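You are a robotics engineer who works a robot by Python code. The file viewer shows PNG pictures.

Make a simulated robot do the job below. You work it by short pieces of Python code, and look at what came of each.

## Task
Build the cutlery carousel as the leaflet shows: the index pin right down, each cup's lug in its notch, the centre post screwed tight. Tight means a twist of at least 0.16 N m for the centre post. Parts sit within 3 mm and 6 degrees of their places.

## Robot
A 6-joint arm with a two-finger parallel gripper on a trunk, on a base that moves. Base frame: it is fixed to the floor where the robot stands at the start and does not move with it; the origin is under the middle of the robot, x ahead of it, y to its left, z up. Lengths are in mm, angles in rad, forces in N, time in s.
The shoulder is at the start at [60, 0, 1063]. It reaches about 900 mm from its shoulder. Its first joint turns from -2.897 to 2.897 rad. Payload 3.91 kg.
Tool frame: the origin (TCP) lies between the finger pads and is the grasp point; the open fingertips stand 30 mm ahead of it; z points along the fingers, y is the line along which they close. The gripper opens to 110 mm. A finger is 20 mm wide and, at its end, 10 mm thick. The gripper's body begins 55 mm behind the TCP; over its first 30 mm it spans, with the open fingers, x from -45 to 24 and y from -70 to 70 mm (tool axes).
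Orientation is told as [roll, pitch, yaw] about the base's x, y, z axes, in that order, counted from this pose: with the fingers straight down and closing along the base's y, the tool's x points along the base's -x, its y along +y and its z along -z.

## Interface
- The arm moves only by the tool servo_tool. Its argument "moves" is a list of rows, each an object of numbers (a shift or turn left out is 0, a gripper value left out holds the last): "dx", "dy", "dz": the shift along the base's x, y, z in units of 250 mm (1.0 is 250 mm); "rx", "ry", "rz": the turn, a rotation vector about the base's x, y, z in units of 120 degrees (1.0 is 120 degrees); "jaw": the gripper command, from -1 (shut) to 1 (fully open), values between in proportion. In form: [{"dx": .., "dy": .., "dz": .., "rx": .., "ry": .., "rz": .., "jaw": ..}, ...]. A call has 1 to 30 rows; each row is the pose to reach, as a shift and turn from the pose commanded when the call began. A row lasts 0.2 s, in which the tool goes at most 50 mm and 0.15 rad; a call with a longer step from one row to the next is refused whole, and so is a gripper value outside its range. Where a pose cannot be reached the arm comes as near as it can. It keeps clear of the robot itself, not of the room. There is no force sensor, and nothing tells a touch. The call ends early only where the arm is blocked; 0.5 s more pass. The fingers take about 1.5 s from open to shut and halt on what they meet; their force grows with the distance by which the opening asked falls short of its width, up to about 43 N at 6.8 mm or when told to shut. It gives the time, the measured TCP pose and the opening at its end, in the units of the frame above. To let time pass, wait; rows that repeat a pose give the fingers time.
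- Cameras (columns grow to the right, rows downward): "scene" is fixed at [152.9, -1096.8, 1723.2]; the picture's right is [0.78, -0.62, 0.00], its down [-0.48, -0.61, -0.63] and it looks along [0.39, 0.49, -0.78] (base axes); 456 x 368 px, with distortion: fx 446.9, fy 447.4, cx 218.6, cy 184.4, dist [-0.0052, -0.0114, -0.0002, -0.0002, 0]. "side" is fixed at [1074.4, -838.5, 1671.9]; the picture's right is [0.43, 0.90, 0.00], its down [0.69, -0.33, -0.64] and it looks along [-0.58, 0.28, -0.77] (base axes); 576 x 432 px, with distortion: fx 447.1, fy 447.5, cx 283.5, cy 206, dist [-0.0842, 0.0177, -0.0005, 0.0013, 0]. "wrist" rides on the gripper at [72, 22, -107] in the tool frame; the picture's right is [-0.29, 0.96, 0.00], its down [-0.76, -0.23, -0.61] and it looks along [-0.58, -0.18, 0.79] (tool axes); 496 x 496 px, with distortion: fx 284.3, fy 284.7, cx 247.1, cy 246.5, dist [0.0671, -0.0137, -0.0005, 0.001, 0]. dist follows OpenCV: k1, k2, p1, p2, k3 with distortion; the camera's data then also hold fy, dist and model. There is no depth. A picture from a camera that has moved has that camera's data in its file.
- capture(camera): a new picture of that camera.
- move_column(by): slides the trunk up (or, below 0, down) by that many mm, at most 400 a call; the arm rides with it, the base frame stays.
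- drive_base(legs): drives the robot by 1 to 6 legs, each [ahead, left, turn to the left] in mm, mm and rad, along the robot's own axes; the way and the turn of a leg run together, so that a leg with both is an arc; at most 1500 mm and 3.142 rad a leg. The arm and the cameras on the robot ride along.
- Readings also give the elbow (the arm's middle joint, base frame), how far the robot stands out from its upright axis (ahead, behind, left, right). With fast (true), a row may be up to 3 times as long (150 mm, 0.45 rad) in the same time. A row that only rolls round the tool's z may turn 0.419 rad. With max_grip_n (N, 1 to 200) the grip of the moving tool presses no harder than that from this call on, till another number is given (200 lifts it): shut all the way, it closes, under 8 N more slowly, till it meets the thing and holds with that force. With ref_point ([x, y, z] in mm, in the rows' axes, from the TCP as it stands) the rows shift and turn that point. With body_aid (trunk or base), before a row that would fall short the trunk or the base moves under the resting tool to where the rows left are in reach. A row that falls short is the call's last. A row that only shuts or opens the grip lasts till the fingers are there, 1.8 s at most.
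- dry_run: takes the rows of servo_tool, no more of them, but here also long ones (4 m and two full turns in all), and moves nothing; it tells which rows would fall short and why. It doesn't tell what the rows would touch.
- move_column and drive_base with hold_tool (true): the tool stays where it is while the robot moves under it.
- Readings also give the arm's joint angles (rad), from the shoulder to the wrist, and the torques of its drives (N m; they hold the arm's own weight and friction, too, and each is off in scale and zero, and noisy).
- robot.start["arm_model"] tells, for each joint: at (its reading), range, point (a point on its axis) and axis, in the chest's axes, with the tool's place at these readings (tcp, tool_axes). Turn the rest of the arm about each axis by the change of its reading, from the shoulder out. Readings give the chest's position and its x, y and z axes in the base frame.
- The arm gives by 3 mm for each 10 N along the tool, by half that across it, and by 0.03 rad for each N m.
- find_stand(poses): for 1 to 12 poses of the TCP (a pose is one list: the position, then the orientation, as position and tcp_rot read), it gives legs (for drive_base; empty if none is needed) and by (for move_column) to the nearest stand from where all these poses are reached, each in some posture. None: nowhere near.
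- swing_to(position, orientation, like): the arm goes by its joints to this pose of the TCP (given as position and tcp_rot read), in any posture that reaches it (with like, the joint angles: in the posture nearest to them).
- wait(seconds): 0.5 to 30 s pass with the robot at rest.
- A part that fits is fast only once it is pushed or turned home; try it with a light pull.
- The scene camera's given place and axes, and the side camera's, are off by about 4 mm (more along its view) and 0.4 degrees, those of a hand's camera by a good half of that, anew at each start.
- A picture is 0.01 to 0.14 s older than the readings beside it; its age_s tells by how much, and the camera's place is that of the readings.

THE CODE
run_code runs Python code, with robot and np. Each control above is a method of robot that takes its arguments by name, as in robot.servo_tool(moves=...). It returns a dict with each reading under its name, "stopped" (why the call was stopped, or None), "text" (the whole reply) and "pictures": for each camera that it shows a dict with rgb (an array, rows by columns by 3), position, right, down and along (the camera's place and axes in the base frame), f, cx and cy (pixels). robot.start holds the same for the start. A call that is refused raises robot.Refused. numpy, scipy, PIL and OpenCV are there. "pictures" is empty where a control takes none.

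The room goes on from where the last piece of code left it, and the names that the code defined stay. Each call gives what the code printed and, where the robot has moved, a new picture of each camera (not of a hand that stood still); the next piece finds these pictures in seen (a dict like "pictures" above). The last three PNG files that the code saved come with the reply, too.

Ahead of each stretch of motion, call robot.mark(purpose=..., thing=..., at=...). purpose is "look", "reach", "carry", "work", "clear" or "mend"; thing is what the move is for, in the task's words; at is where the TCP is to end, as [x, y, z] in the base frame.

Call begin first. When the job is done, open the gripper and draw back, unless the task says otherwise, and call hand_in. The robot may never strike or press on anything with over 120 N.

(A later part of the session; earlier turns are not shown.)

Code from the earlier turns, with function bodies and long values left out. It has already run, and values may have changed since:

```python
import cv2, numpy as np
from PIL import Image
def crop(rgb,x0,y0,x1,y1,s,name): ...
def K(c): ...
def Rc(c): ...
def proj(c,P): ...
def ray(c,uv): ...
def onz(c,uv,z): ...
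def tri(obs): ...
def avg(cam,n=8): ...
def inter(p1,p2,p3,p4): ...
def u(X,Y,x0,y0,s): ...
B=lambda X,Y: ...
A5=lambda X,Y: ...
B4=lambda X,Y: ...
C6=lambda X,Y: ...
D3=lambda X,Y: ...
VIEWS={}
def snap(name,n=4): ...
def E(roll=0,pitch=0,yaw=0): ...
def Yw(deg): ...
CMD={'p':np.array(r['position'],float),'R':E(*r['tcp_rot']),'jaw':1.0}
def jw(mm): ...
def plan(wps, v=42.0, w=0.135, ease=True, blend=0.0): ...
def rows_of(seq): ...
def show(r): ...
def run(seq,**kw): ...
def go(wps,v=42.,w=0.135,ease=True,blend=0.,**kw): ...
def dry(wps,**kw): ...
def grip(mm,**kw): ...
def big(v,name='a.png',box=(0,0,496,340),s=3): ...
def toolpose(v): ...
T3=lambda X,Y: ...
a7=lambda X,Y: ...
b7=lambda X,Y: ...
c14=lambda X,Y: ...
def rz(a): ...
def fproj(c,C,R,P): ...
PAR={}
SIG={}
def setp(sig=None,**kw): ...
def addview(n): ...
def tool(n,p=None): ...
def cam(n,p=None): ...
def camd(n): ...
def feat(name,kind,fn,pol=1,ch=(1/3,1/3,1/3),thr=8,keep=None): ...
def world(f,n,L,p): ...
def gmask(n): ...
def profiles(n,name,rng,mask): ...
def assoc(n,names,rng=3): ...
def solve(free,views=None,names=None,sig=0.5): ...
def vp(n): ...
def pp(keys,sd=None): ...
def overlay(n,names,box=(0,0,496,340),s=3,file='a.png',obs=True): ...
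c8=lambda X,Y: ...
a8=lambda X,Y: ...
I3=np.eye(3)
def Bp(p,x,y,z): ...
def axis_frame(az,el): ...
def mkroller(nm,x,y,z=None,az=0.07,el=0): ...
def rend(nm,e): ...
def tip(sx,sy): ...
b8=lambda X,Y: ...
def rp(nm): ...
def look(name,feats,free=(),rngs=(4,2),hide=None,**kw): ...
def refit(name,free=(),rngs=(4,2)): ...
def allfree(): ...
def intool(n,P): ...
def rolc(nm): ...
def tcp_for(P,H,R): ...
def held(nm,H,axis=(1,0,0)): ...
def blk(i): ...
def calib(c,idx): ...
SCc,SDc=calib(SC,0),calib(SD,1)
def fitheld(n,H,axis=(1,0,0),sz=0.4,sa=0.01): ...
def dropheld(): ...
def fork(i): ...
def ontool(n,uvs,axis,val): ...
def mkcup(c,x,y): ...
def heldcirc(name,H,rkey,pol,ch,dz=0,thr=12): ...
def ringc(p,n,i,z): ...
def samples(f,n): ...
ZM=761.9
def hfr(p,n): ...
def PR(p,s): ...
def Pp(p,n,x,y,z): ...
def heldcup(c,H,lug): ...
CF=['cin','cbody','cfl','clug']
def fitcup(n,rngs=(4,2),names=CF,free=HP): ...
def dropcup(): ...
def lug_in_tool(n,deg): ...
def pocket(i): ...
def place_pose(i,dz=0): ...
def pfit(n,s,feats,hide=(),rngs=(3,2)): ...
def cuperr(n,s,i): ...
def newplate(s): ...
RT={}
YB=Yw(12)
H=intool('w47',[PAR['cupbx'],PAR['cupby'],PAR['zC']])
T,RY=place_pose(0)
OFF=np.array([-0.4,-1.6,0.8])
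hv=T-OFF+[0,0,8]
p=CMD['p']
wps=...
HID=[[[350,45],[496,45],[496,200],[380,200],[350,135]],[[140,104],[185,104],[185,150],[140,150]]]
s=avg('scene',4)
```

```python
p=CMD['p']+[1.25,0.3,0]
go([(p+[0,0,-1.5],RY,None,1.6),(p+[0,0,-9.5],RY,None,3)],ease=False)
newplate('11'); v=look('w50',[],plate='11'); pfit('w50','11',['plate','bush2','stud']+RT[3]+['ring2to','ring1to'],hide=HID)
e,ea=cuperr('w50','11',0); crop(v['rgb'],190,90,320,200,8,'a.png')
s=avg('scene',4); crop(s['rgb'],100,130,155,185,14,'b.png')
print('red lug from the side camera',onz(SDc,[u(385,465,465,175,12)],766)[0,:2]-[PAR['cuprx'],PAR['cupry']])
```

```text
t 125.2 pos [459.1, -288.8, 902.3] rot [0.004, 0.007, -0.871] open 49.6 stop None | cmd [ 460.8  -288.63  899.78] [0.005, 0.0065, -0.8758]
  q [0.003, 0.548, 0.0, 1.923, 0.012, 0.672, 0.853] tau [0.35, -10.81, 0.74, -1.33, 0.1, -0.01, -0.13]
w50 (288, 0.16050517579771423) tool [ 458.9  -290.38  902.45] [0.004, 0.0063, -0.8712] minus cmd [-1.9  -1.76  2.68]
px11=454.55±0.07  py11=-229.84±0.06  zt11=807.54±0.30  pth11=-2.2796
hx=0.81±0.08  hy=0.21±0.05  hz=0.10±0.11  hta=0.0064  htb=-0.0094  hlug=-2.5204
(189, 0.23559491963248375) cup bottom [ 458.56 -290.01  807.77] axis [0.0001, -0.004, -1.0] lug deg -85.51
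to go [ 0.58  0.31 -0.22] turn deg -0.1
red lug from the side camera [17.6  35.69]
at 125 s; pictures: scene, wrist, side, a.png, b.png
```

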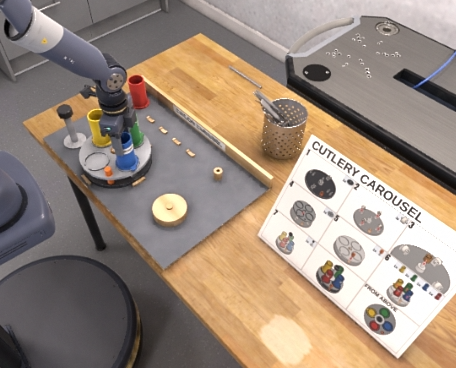

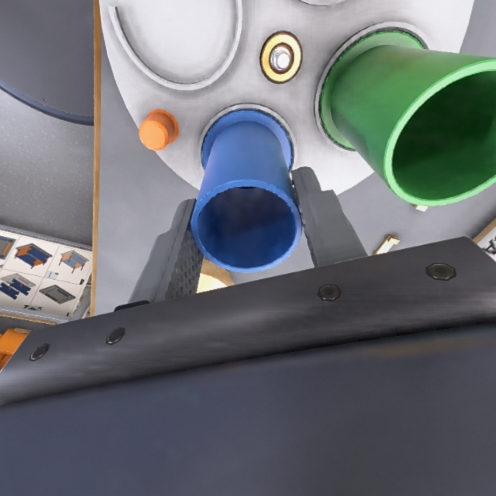

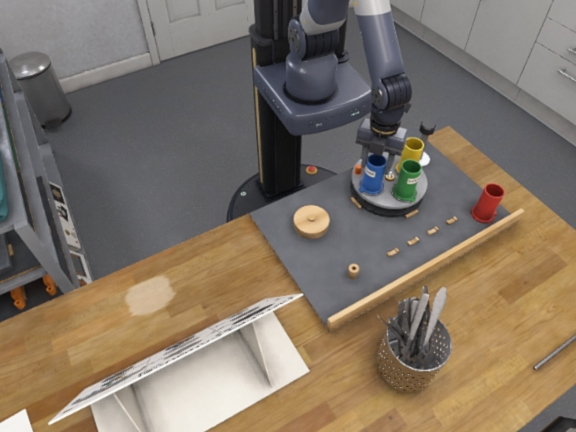

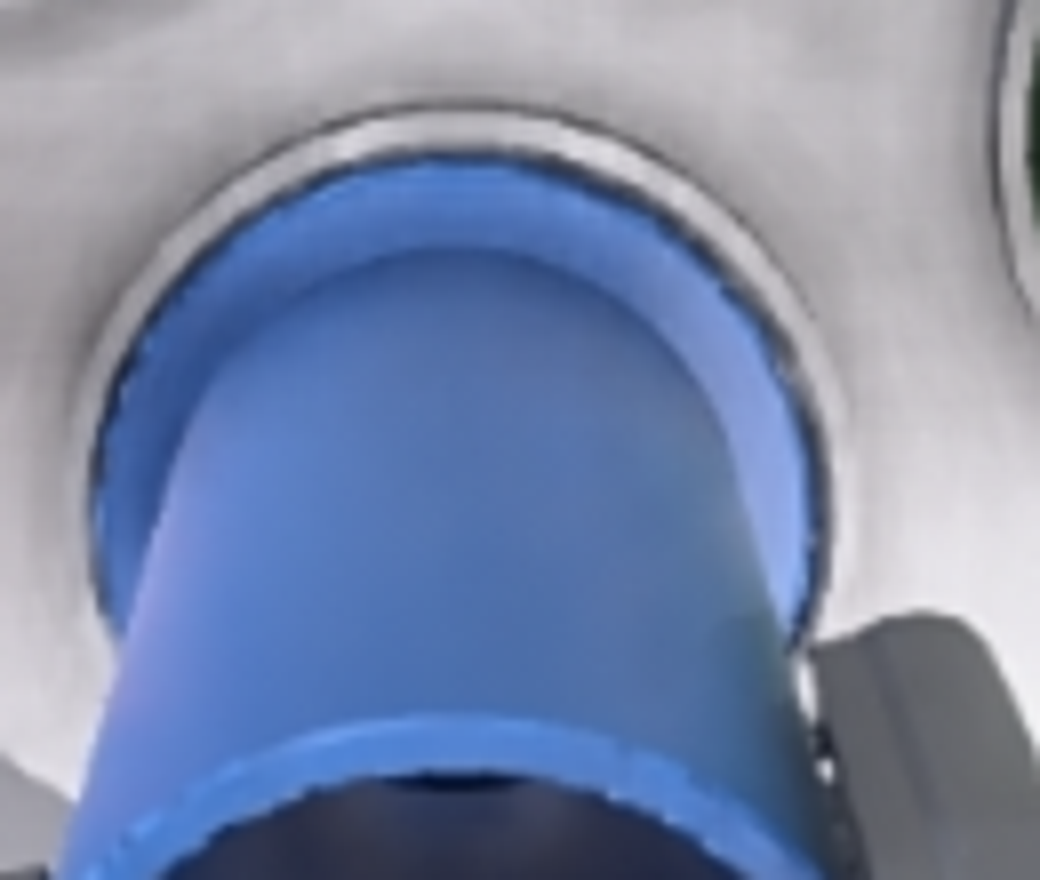

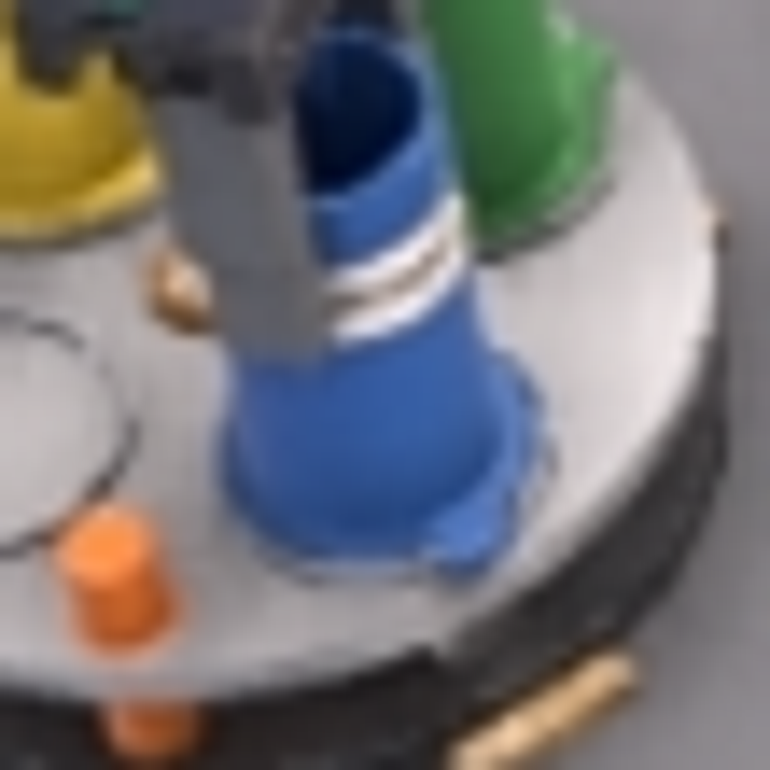

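```python
robot.mark(purpose='clear',thing='blue cup',at=[459,-290,945])
grip(64)
YB=Yw(-50); OFF=np.array([-0.6,-1.5,0.6]); T=np.array([PAR['cuprx'],PAR['cupry'],857.]); hv=T-OFF; print(T)
assert np.linalg.norm(T[:2]-[640,-50])<4
robot.mark(purpose='reach',thing='red cup',at=T.round().tolist())
p=CMD['p']
wps=[(p+[0,0,50],RY,None,17),([570,-150,953],YB,72),([630,-64,918],YB,72),([hv[0],hv[1],897],YB,None,22),(hv,YB,None,16)]
dry(wps); go(wps,blend=0.4)
v=look('w51',['rtop','rin','rfl'],rngs=(6,3,2)); H=intool('w51',[PAR['cuprx'],PAR['cupry'],PAR['zC']]); print(H)
if np.abs(H[:2]).max()<3:
    grip(0)
    v=look('w52',[]); heldcup('r',[H[0],0,H[2]],lug_in_tool('w52',74)); b,la=fitcup('w52',rngs=(6,3,2))
    overlay('w52',CF,(170,80,330,290),5); dropcup()
```

```text
t 125.8 pos [459.9, -288.9, 900.6] rot [0.004, 0.007, -0.871] open 64.6 stop None | cmd [ 460.8  -288.63  899.78] [0.005, 0.0065, -0.8758]
  q [0.002, 0.552, 0.0, 1.923, 0.012, 0.668, 0.855] tau [0.36, -12.15, 0.67, -2.11, 0.13, 0.19, -0.12]
[640.33 -50.36 857.  ]
every row is in reach
t 129.7 pos [638.0, -51.0, 856.0] rot [0.0, 0.003, -0.871] open 72.5 stop None | cmd [640.93 -48.86 856.4 ] [0.0, 0.0, -0.8727]
  q [-0.426, 1.08, 0.0, 1.03, 0.005, 1.033, 1.292] tau [-0.13, -21.01, 0.53, -3.17, 0.09, -0.08, -0.12]
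w51 (213, 0.22905536485987596) tool [639.81 -50.96 856.74] [0.0002, 0.0042, -0.8711] minus cmd [-1.12 -2.09  0.34]
[0.12 0.78 0.25]
t 131.3 pos [640.0, -50.2, 856.4] rot [-0.002, 0.005, -0.871] open 49.7 stop None | cmd [640.93 -48.86 856.4 ] [0.0, 0.0, -0.8727]
  q [-0.424, 1.079, 0.0, 1.03, 0.005, 1.033, 1.288] tau [0.04, -20.23, 0.55, -3.34, -0.05, 0.05, -0.07]
hx=0.92±0.08  hy=0.19±0.05  hz=0.04±0.11  hta=-0.0047  htb=-0.0064  hlug=1.0320
(182, 0.21812290796928047) cup bottom [640.02 -50.05 762.01] axis [0.0043, 0.0012, -1.0] lug deg 70.93
at 131 s; pictures: scene, wrist, side, a.png
```

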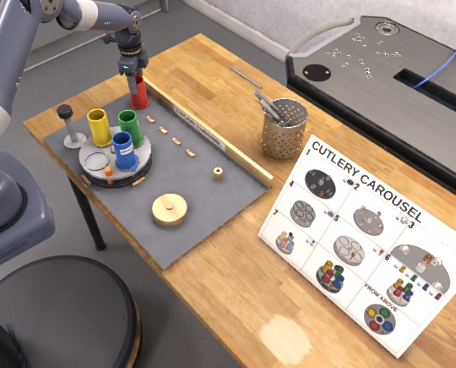

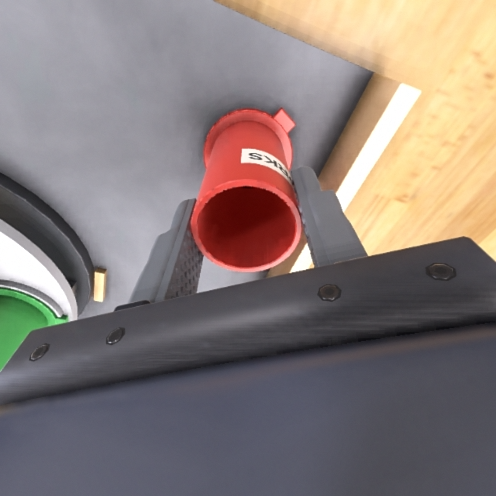

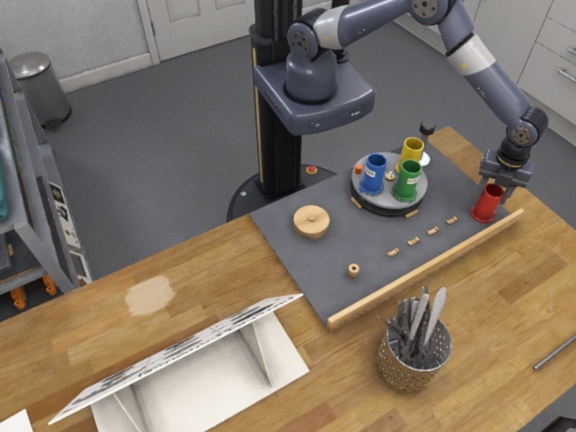

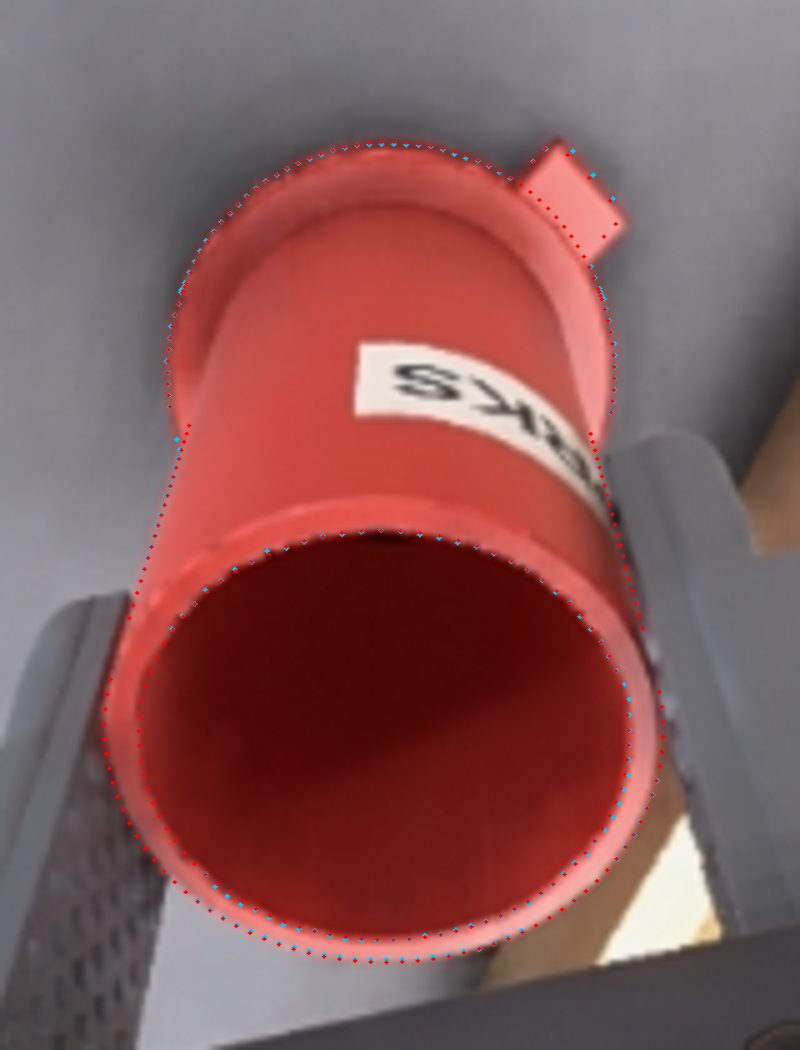

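```python
PC=np.array([454.45,-229.85]); PTH=-2.2810
T,RY=place_pose(3); print(T,np.degrees(RY.as_euler('xyz')))
assert np.linalg.norm(T[:2]-[394.5,-234.3])<5
OFF=np.array([-0.9,-1.5,1.0]); hv=T-OFF+[0,0,8]
robot.mark(purpose='carry',thing='red cup into its pocket',at=T.round().tolist())
p=CMD['p']
wps=[(p+[0,0,25],YB,None,18),([615,-68,955],Yw(-32)),([550,-116,1016],Yw(-5)),([408,-224,1016],RY),([hv[0],hv[1],992],RY,None,30),([hv[0],hv[1],930],RY,None,30),(hv,RY,None,11)]
dry(wps); go(wps,blend=0.5)
newplate('12'); v=look('w53',[],plate='12'); overlay('w53',['plate','stud','bush2']+['ring0to','ring1to','ring2to','ring3to']+CF);
```

```text
[ 395.2  -233.62  902.33] [-0.27  0.37 63.44]
every row is in reach
t 136.7 pos [394.3, -233.5, 909.4] rot [-0.007, 0.008, 1.106] open 49.7 stop None | cmd [ 396.1  -232.12  909.33] [-0.0047, 0.0064, 1.1072]
  q [-0.202, 0.422, 0.0, 2.11, -0.019, 0.609, -0.89] tau [0.08, -9.93, 0.85, -2.05, -0.05, -0.01, -0.13]
at 137 s; pictures: scene, wrist, side, a.png
```

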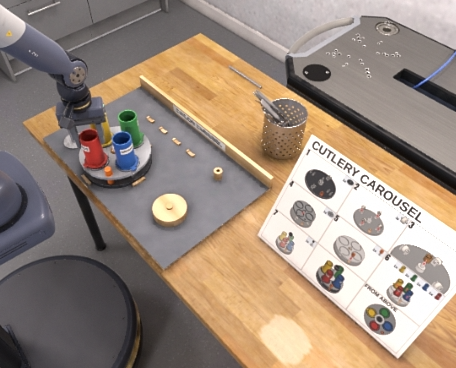

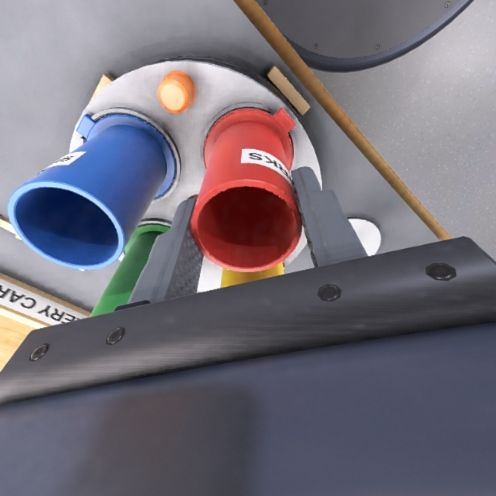

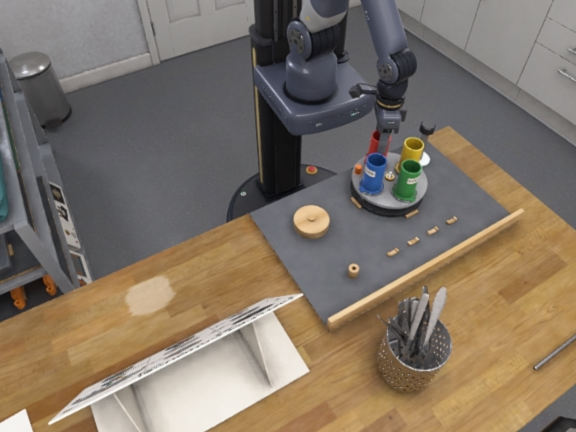

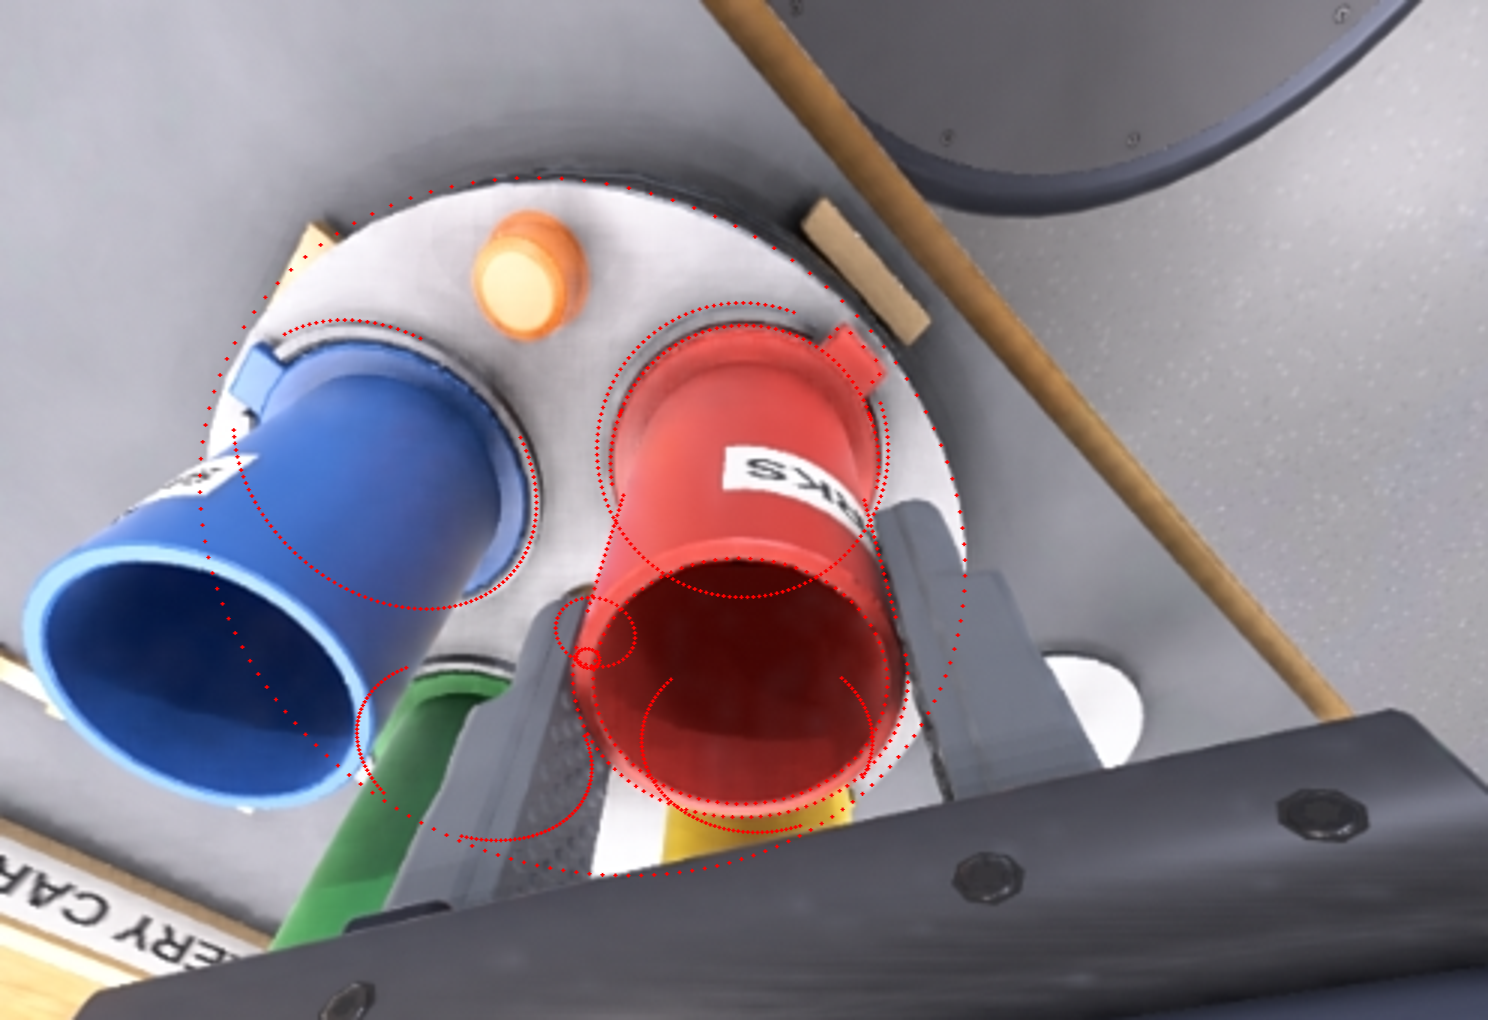

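```python
CUPHIDE=[[[206,104],[296,104],[306,275],[186,275]]]
HID=[[[0,150],[85,140],[150,150],[160,195],[140,222],[186,222],[186,300],[0,330]],[[88,70],[116,70],[112,88],[88,105]]]
F53=['plate','blkN','ring0to','ring0ot','ring0ob','ring1ot','ring1ob','ring3to']
pfit('w53','12',F53,hide=HID)
e,ea=cuperr('w53','12',3)
overlay('w53',F53+CF,(60,50,340,240),5);
```

```text
w53 (180, 0.17509848710783987) tool [ 394.43 -233.78  909.33] [-0.0076, 0.0087, 1.1052] minus cmd [-1.67 -1.66  0.01]
px12=454.57±0.13  py12=-229.36±0.14  zt12=807.43±0.32  pth12=-2.2803
hx=0.82±0.08  hy=0.05±0.06  hz=0.18±0.12  hta=-0.0063  htb=-0.0062  hlug=1.0346
(172, 0.2257555181040141) cup bottom [ 394.02 -234.75  814.57] axis [-0.0, -0.0028, -1.0] lug deg -175.95
to go [ 0.69  0.84 -7.14] turn deg 0.3
at 137 s; pictures: a.png
```

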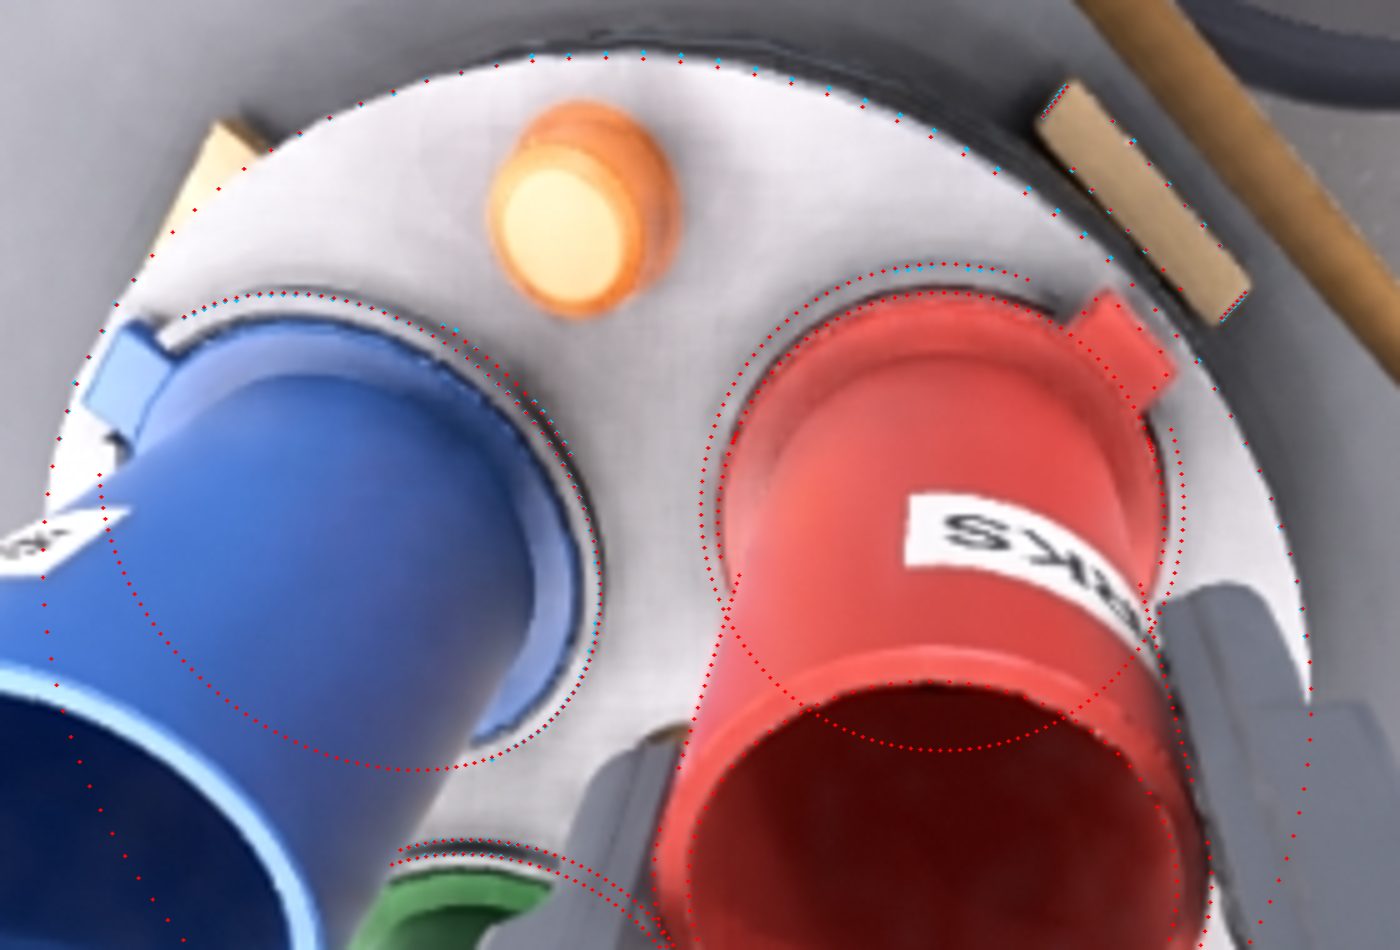

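```python
p=CMD['p']+[0.55,0.7,0]
go([(p+[0,0,-1.0],RY,None,1.4),(p+[0,0,-9.0],RY,None,3)],ease=False)
newplate('13'); v=look('w54',[],plate='13'); pfit('w54','13',F53,hide=HID)
e,ea=cuperr('w54','13',3); crop(v['rgb'],190,90,320,200,8,'a.png')
# centre post, from the earlier views
setp(3,qx=394.5,qy=-77.5,qzf=767,qr=35,qs=9,qzk=889,qk=20,qkb=872)
feat('pfoot','circ',lambda p,n:(np.array([p['qx'],p['qy'],p['qzf']]),I3,np.array([p['qr'],p['qr'],0])),1,thr=20)
feat('pshaft','cyl',lambda p,n:(np.array([p['qx'],p['qy'],p['qzf']+20]),I3,np.array([p['qs'],p['qs'],20])),-1,thr=15,keep=lambda L:L[:,2]<0)
vs=['w8','w9','w12','w13','w20','w26','w41','w42','w53']
for rng in (6,3,2):
    for n in vs: assoc(n,['pfoot']+(['pshaft'] if n in('w41','w42','w12','w20') else []),rng)
    o=solve('qx qy qzf qr qs'.split(),names=['pfoot','pshaft'])
pp('qx qy qzf qr qs'.split(),o[2]); print(o[:2])
overlay('w41',['pfoot','pshaft'],(320,0,496,180),6,'b.png');
```

```text
t 137.8 pos [396.5, -232.4, 903.0] rot [-0.003, 0.006, 1.104] open 49.7 stop None | cmd [ 396.65 -231.42  900.33] [-0.0047, 0.0064, 1.1072]
  q [-0.202, 0.447, 0.0, 2.107, -0.014, 0.588, -0.897] tau [0.8, -9.6, 0.59, -1.38, -0.14, -0.32, -0.11]
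w54 (180, 0.18749420595279304) tool [ 396.02 -232.96  902.77] [-0.0035, 0.0061, 1.1048] minus cmd [-0.63 -1.54  2.44]
px13=454.50±0.12  py13=-229.56±0.15  zt13=807.56±0.32  pth13=-2.2841
hx=0.79±0.08  hy=0.06±0.06  hz=0.25±0.12  hta=-0.0047  htb=-0.0091  hlug=1.0337
(174, 0.26114269656349176) cup bottom [ 395.65 -233.33  807.93] axis [0.0003, 0.0033, -1.0] lug deg -175.92
to go [-1.02 -0.55 -0.37] turn deg 0.05
qx=394.95±0.02  qy=-78.20±0.03  qzf=766.32±0.05  qr=33.32±0.02  qs=9.96±0.04
(624, 0.1467615197658872)
at 138 s; pictures: scene, wrist, side, a.png, b.png
```

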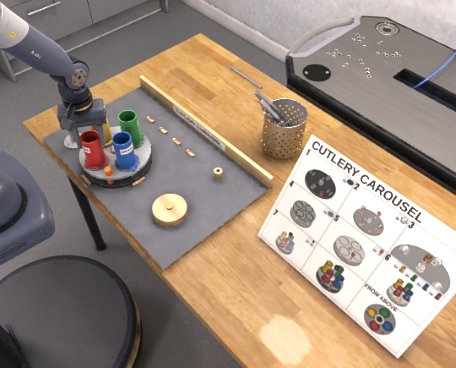

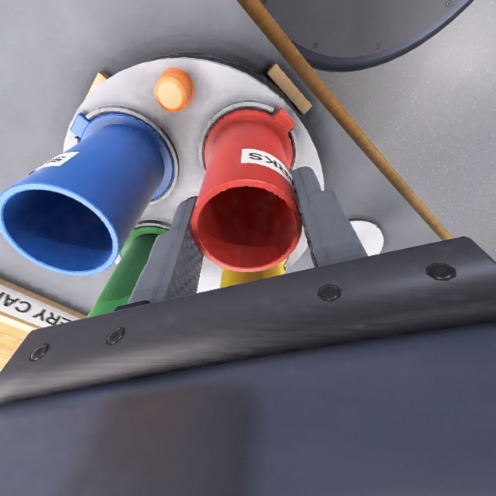

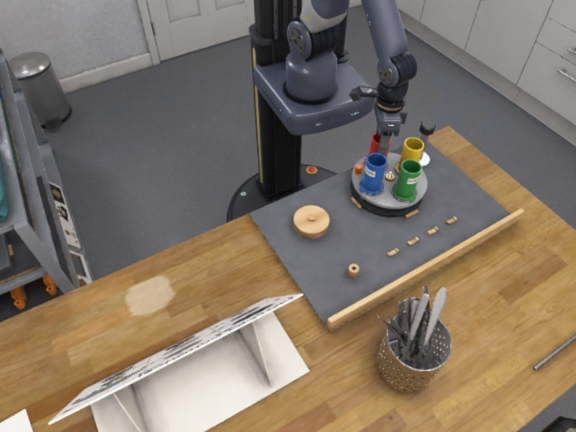

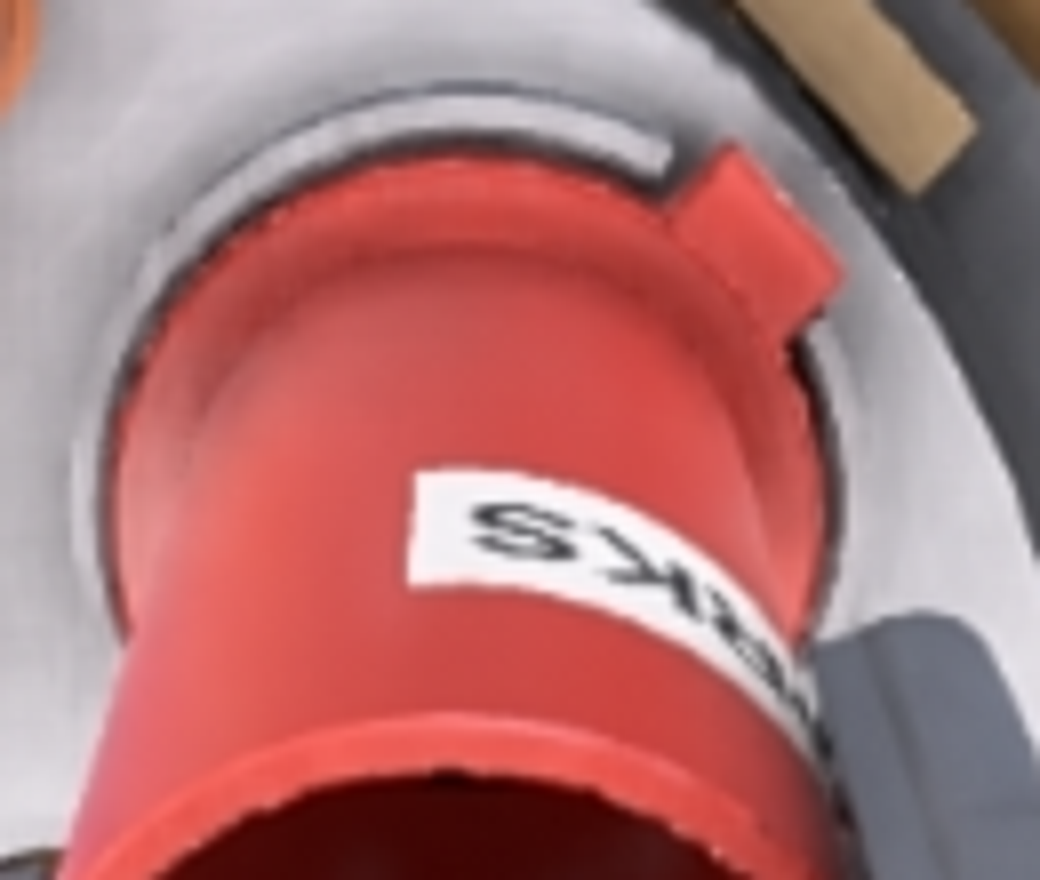

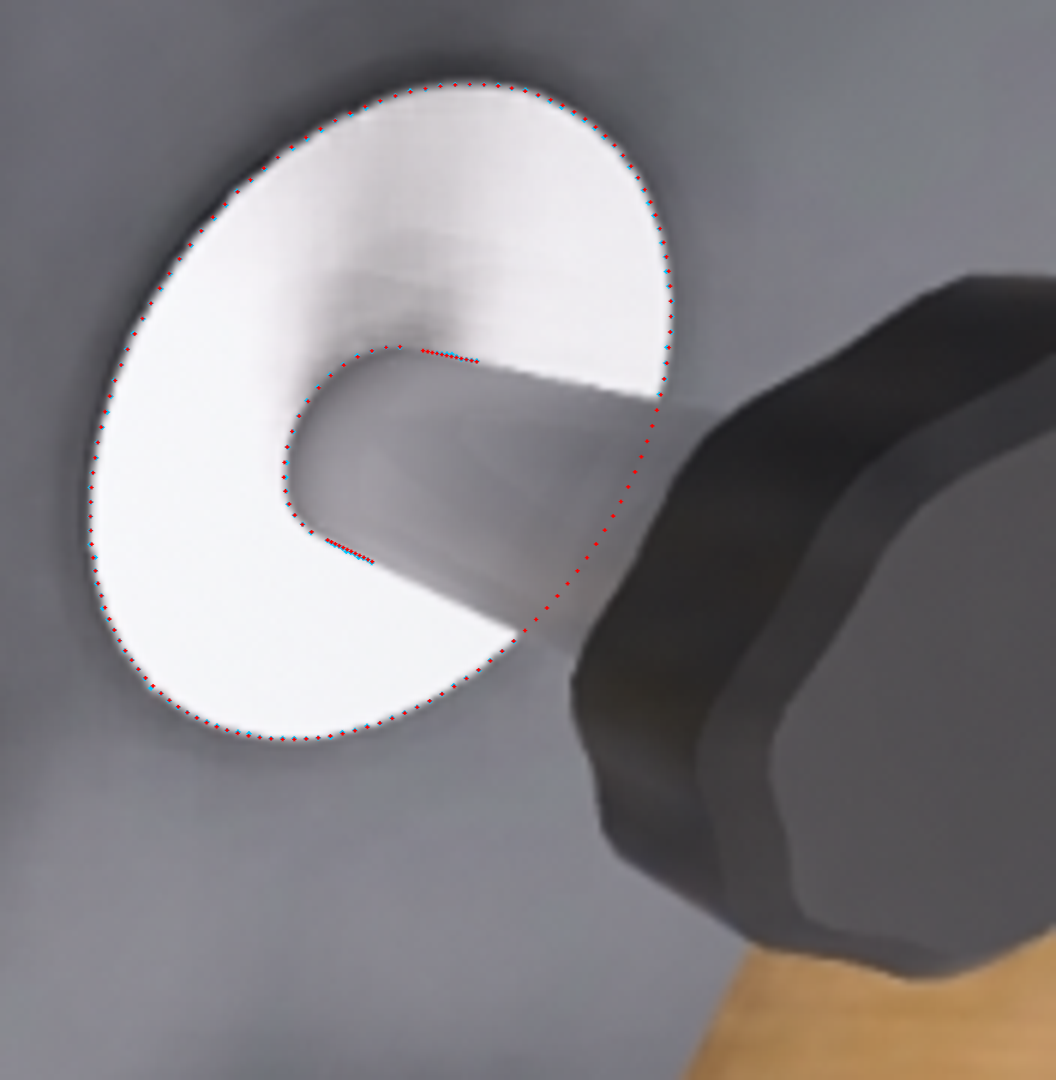

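```python
def ortho(n,cx,cy,z,half=30,s=12):
    g=(np.arange(2*half*s)+.5)/s-half; X,Y=np.meshgrid(g,-g); P=np.c_[X.ravel()+cx,Y.ravel()+cy,np.full(X.size,z)]
    uv=fproj(VIEWS[n],*cam(n),P).reshape(*X.shape,2).astype(np.float32)
    im=cv2.remap(VIEWS[n]['rgb'],uv[...,0],uv[...,1],cv2.INTER_CUBIC)
    return im
ims=[]
for z in (886,889):
    im=ortho('w41',PAR['qx'],PAR['qy'],z); im=np.clip(im.astype(float)*2,0,255).astype(np.uint8)
    for r_ in (18,21): cv2.circle(im,(360,360),r_*12,(255,0,0),1)
    ims.append(im)
Image.fromarray(np.hstack(ims)).save('a.png')
feat('pfootb','circ',lambda p,n:(np.array([p['qx'],p['qy'],ZM+.3]),I3,np.array([p['qrb'],p['qrb'],0])),1,thr=5); setp(1,qrb=33.8)
a=overlay('w8',['pfootb','pfoot'],(445,85,496,200),9,None,obs=False); b=overlay('w20',['pfootb','pfoot'],(0,90,85,205),9,None,obs=False)
Image.fromarray(np.hstack([a,b])).save('b.png')
```

```text
at 138 s; pictures: a.png, b.png
```

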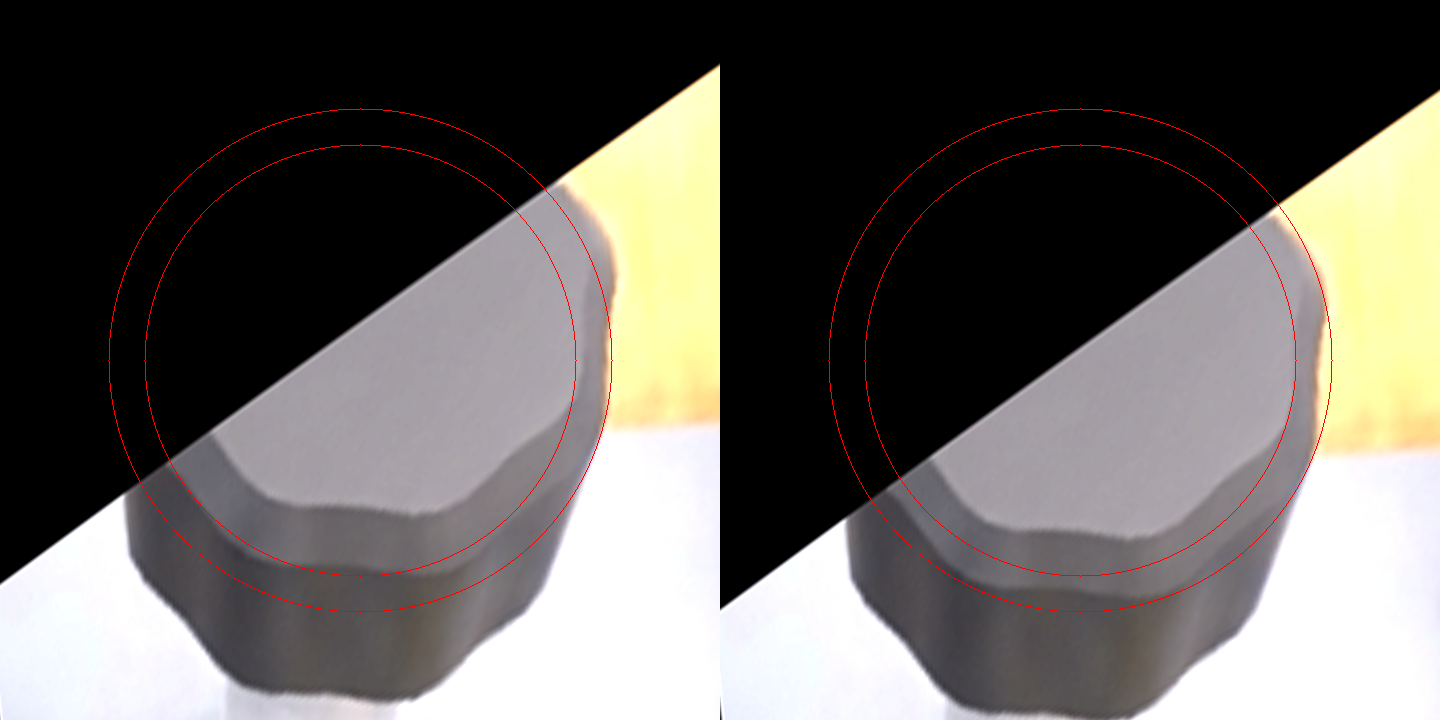

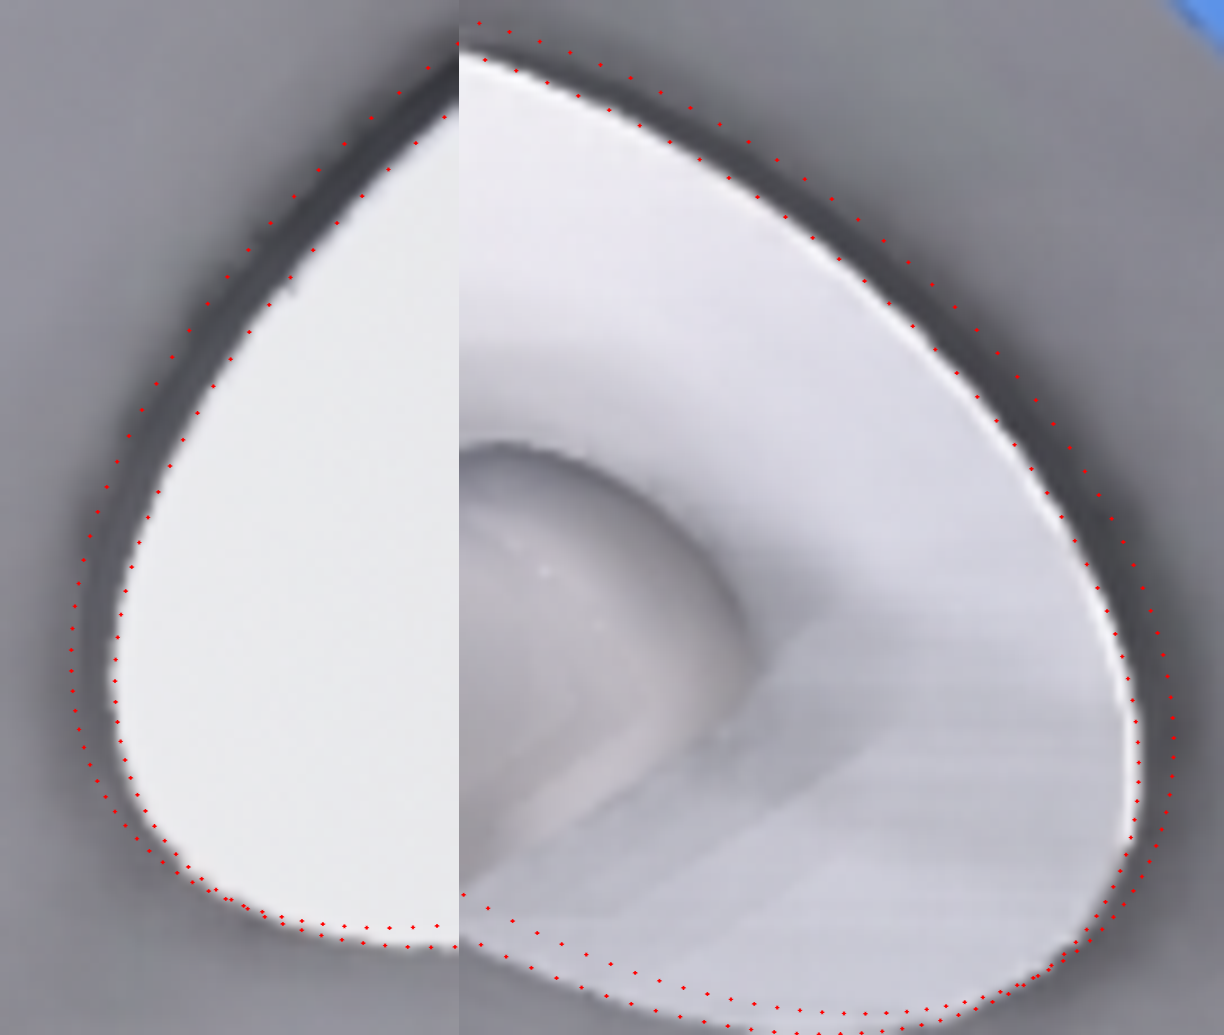

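```python
robot.mark(purpose='clear',thing='red cup',at=[395,-233,945])
grip(64)
YK=Yw(130.5); OFF=np.array([-0.8,-1.5,0.7]); T=np.array([PAR['qx'],PAR['qy'],902.]); hv=T-OFF+[0,0,26]
assert np.linalg.norm(T[:2]-[395,-78])<3
robot.mark(purpose='reach',thing='centre post',at=T.round().tolist())
p=CMD['p']
wps=[(p+[0,0,48],RY,None,17),([394,-190,953],Yw(80),62),([hv[0],hv[1]-8,946],YK,58),(hv,YK,None,12)]
dry(wps); go(wps,blend=0.4)
v=look('w55',['pfoot'],rngs=(5,2),hide=[[[215,150],[280,150],[295,260],[200,260]]]); overlay('w55',['pfoot','plate','blkL'])
ims=[]
for z in (889,892):
    im=ortho('w55',PAR['qx'],PAR['qy'],z); im=np.clip(im.astype(float)*1.5,0,255).astype(np.uint8)
    for r_ in (18,21): cv2.circle(im,(360,360),r_*12,(255,0,0),1)
    ims.append(im)
Image.fromarray(np.hstack(ims)).save('b.png')
```

```text
t 138.4 pos [396.6, -233.6, 902.0] rot [-0.004, 0.006, 1.105] open 64.5 stop None | cmd [ 396.65 -231.42  900.33] [-0.0047, 0.0064, 1.1072]
  q [-0.201, 0.452, 0.0, 2.107, -0.012, 0.583, -0.899] tau [-0.29, -10.27, 0.55, -1.94, -0.11, 0.0, -0.07]
every row is in reach
t 141.8 pos [395.4, -78.2, 928.1] rot [0.003, 0.002, 2.279] open 58.8 stop None | cmd [395.75 -76.7  927.3 ] [0.0, 0.0, 2.2777]
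  q [-0.641, 0.492, 0.0, 1.894, -0.002, 0.757, -1.642] tau [-0.1, -12.21, 0.52, -2.43, 0.01, -0.01, -0.06]
w55 (90, 0.13396081018193498) tool [394.89 -78.02 927.78] [0.0029, 0.0015, 2.278] minus cmd [-0.85 -1.32  0.48]
at 142 s; pictures: scene, wrist, side, a.png, b.png
```

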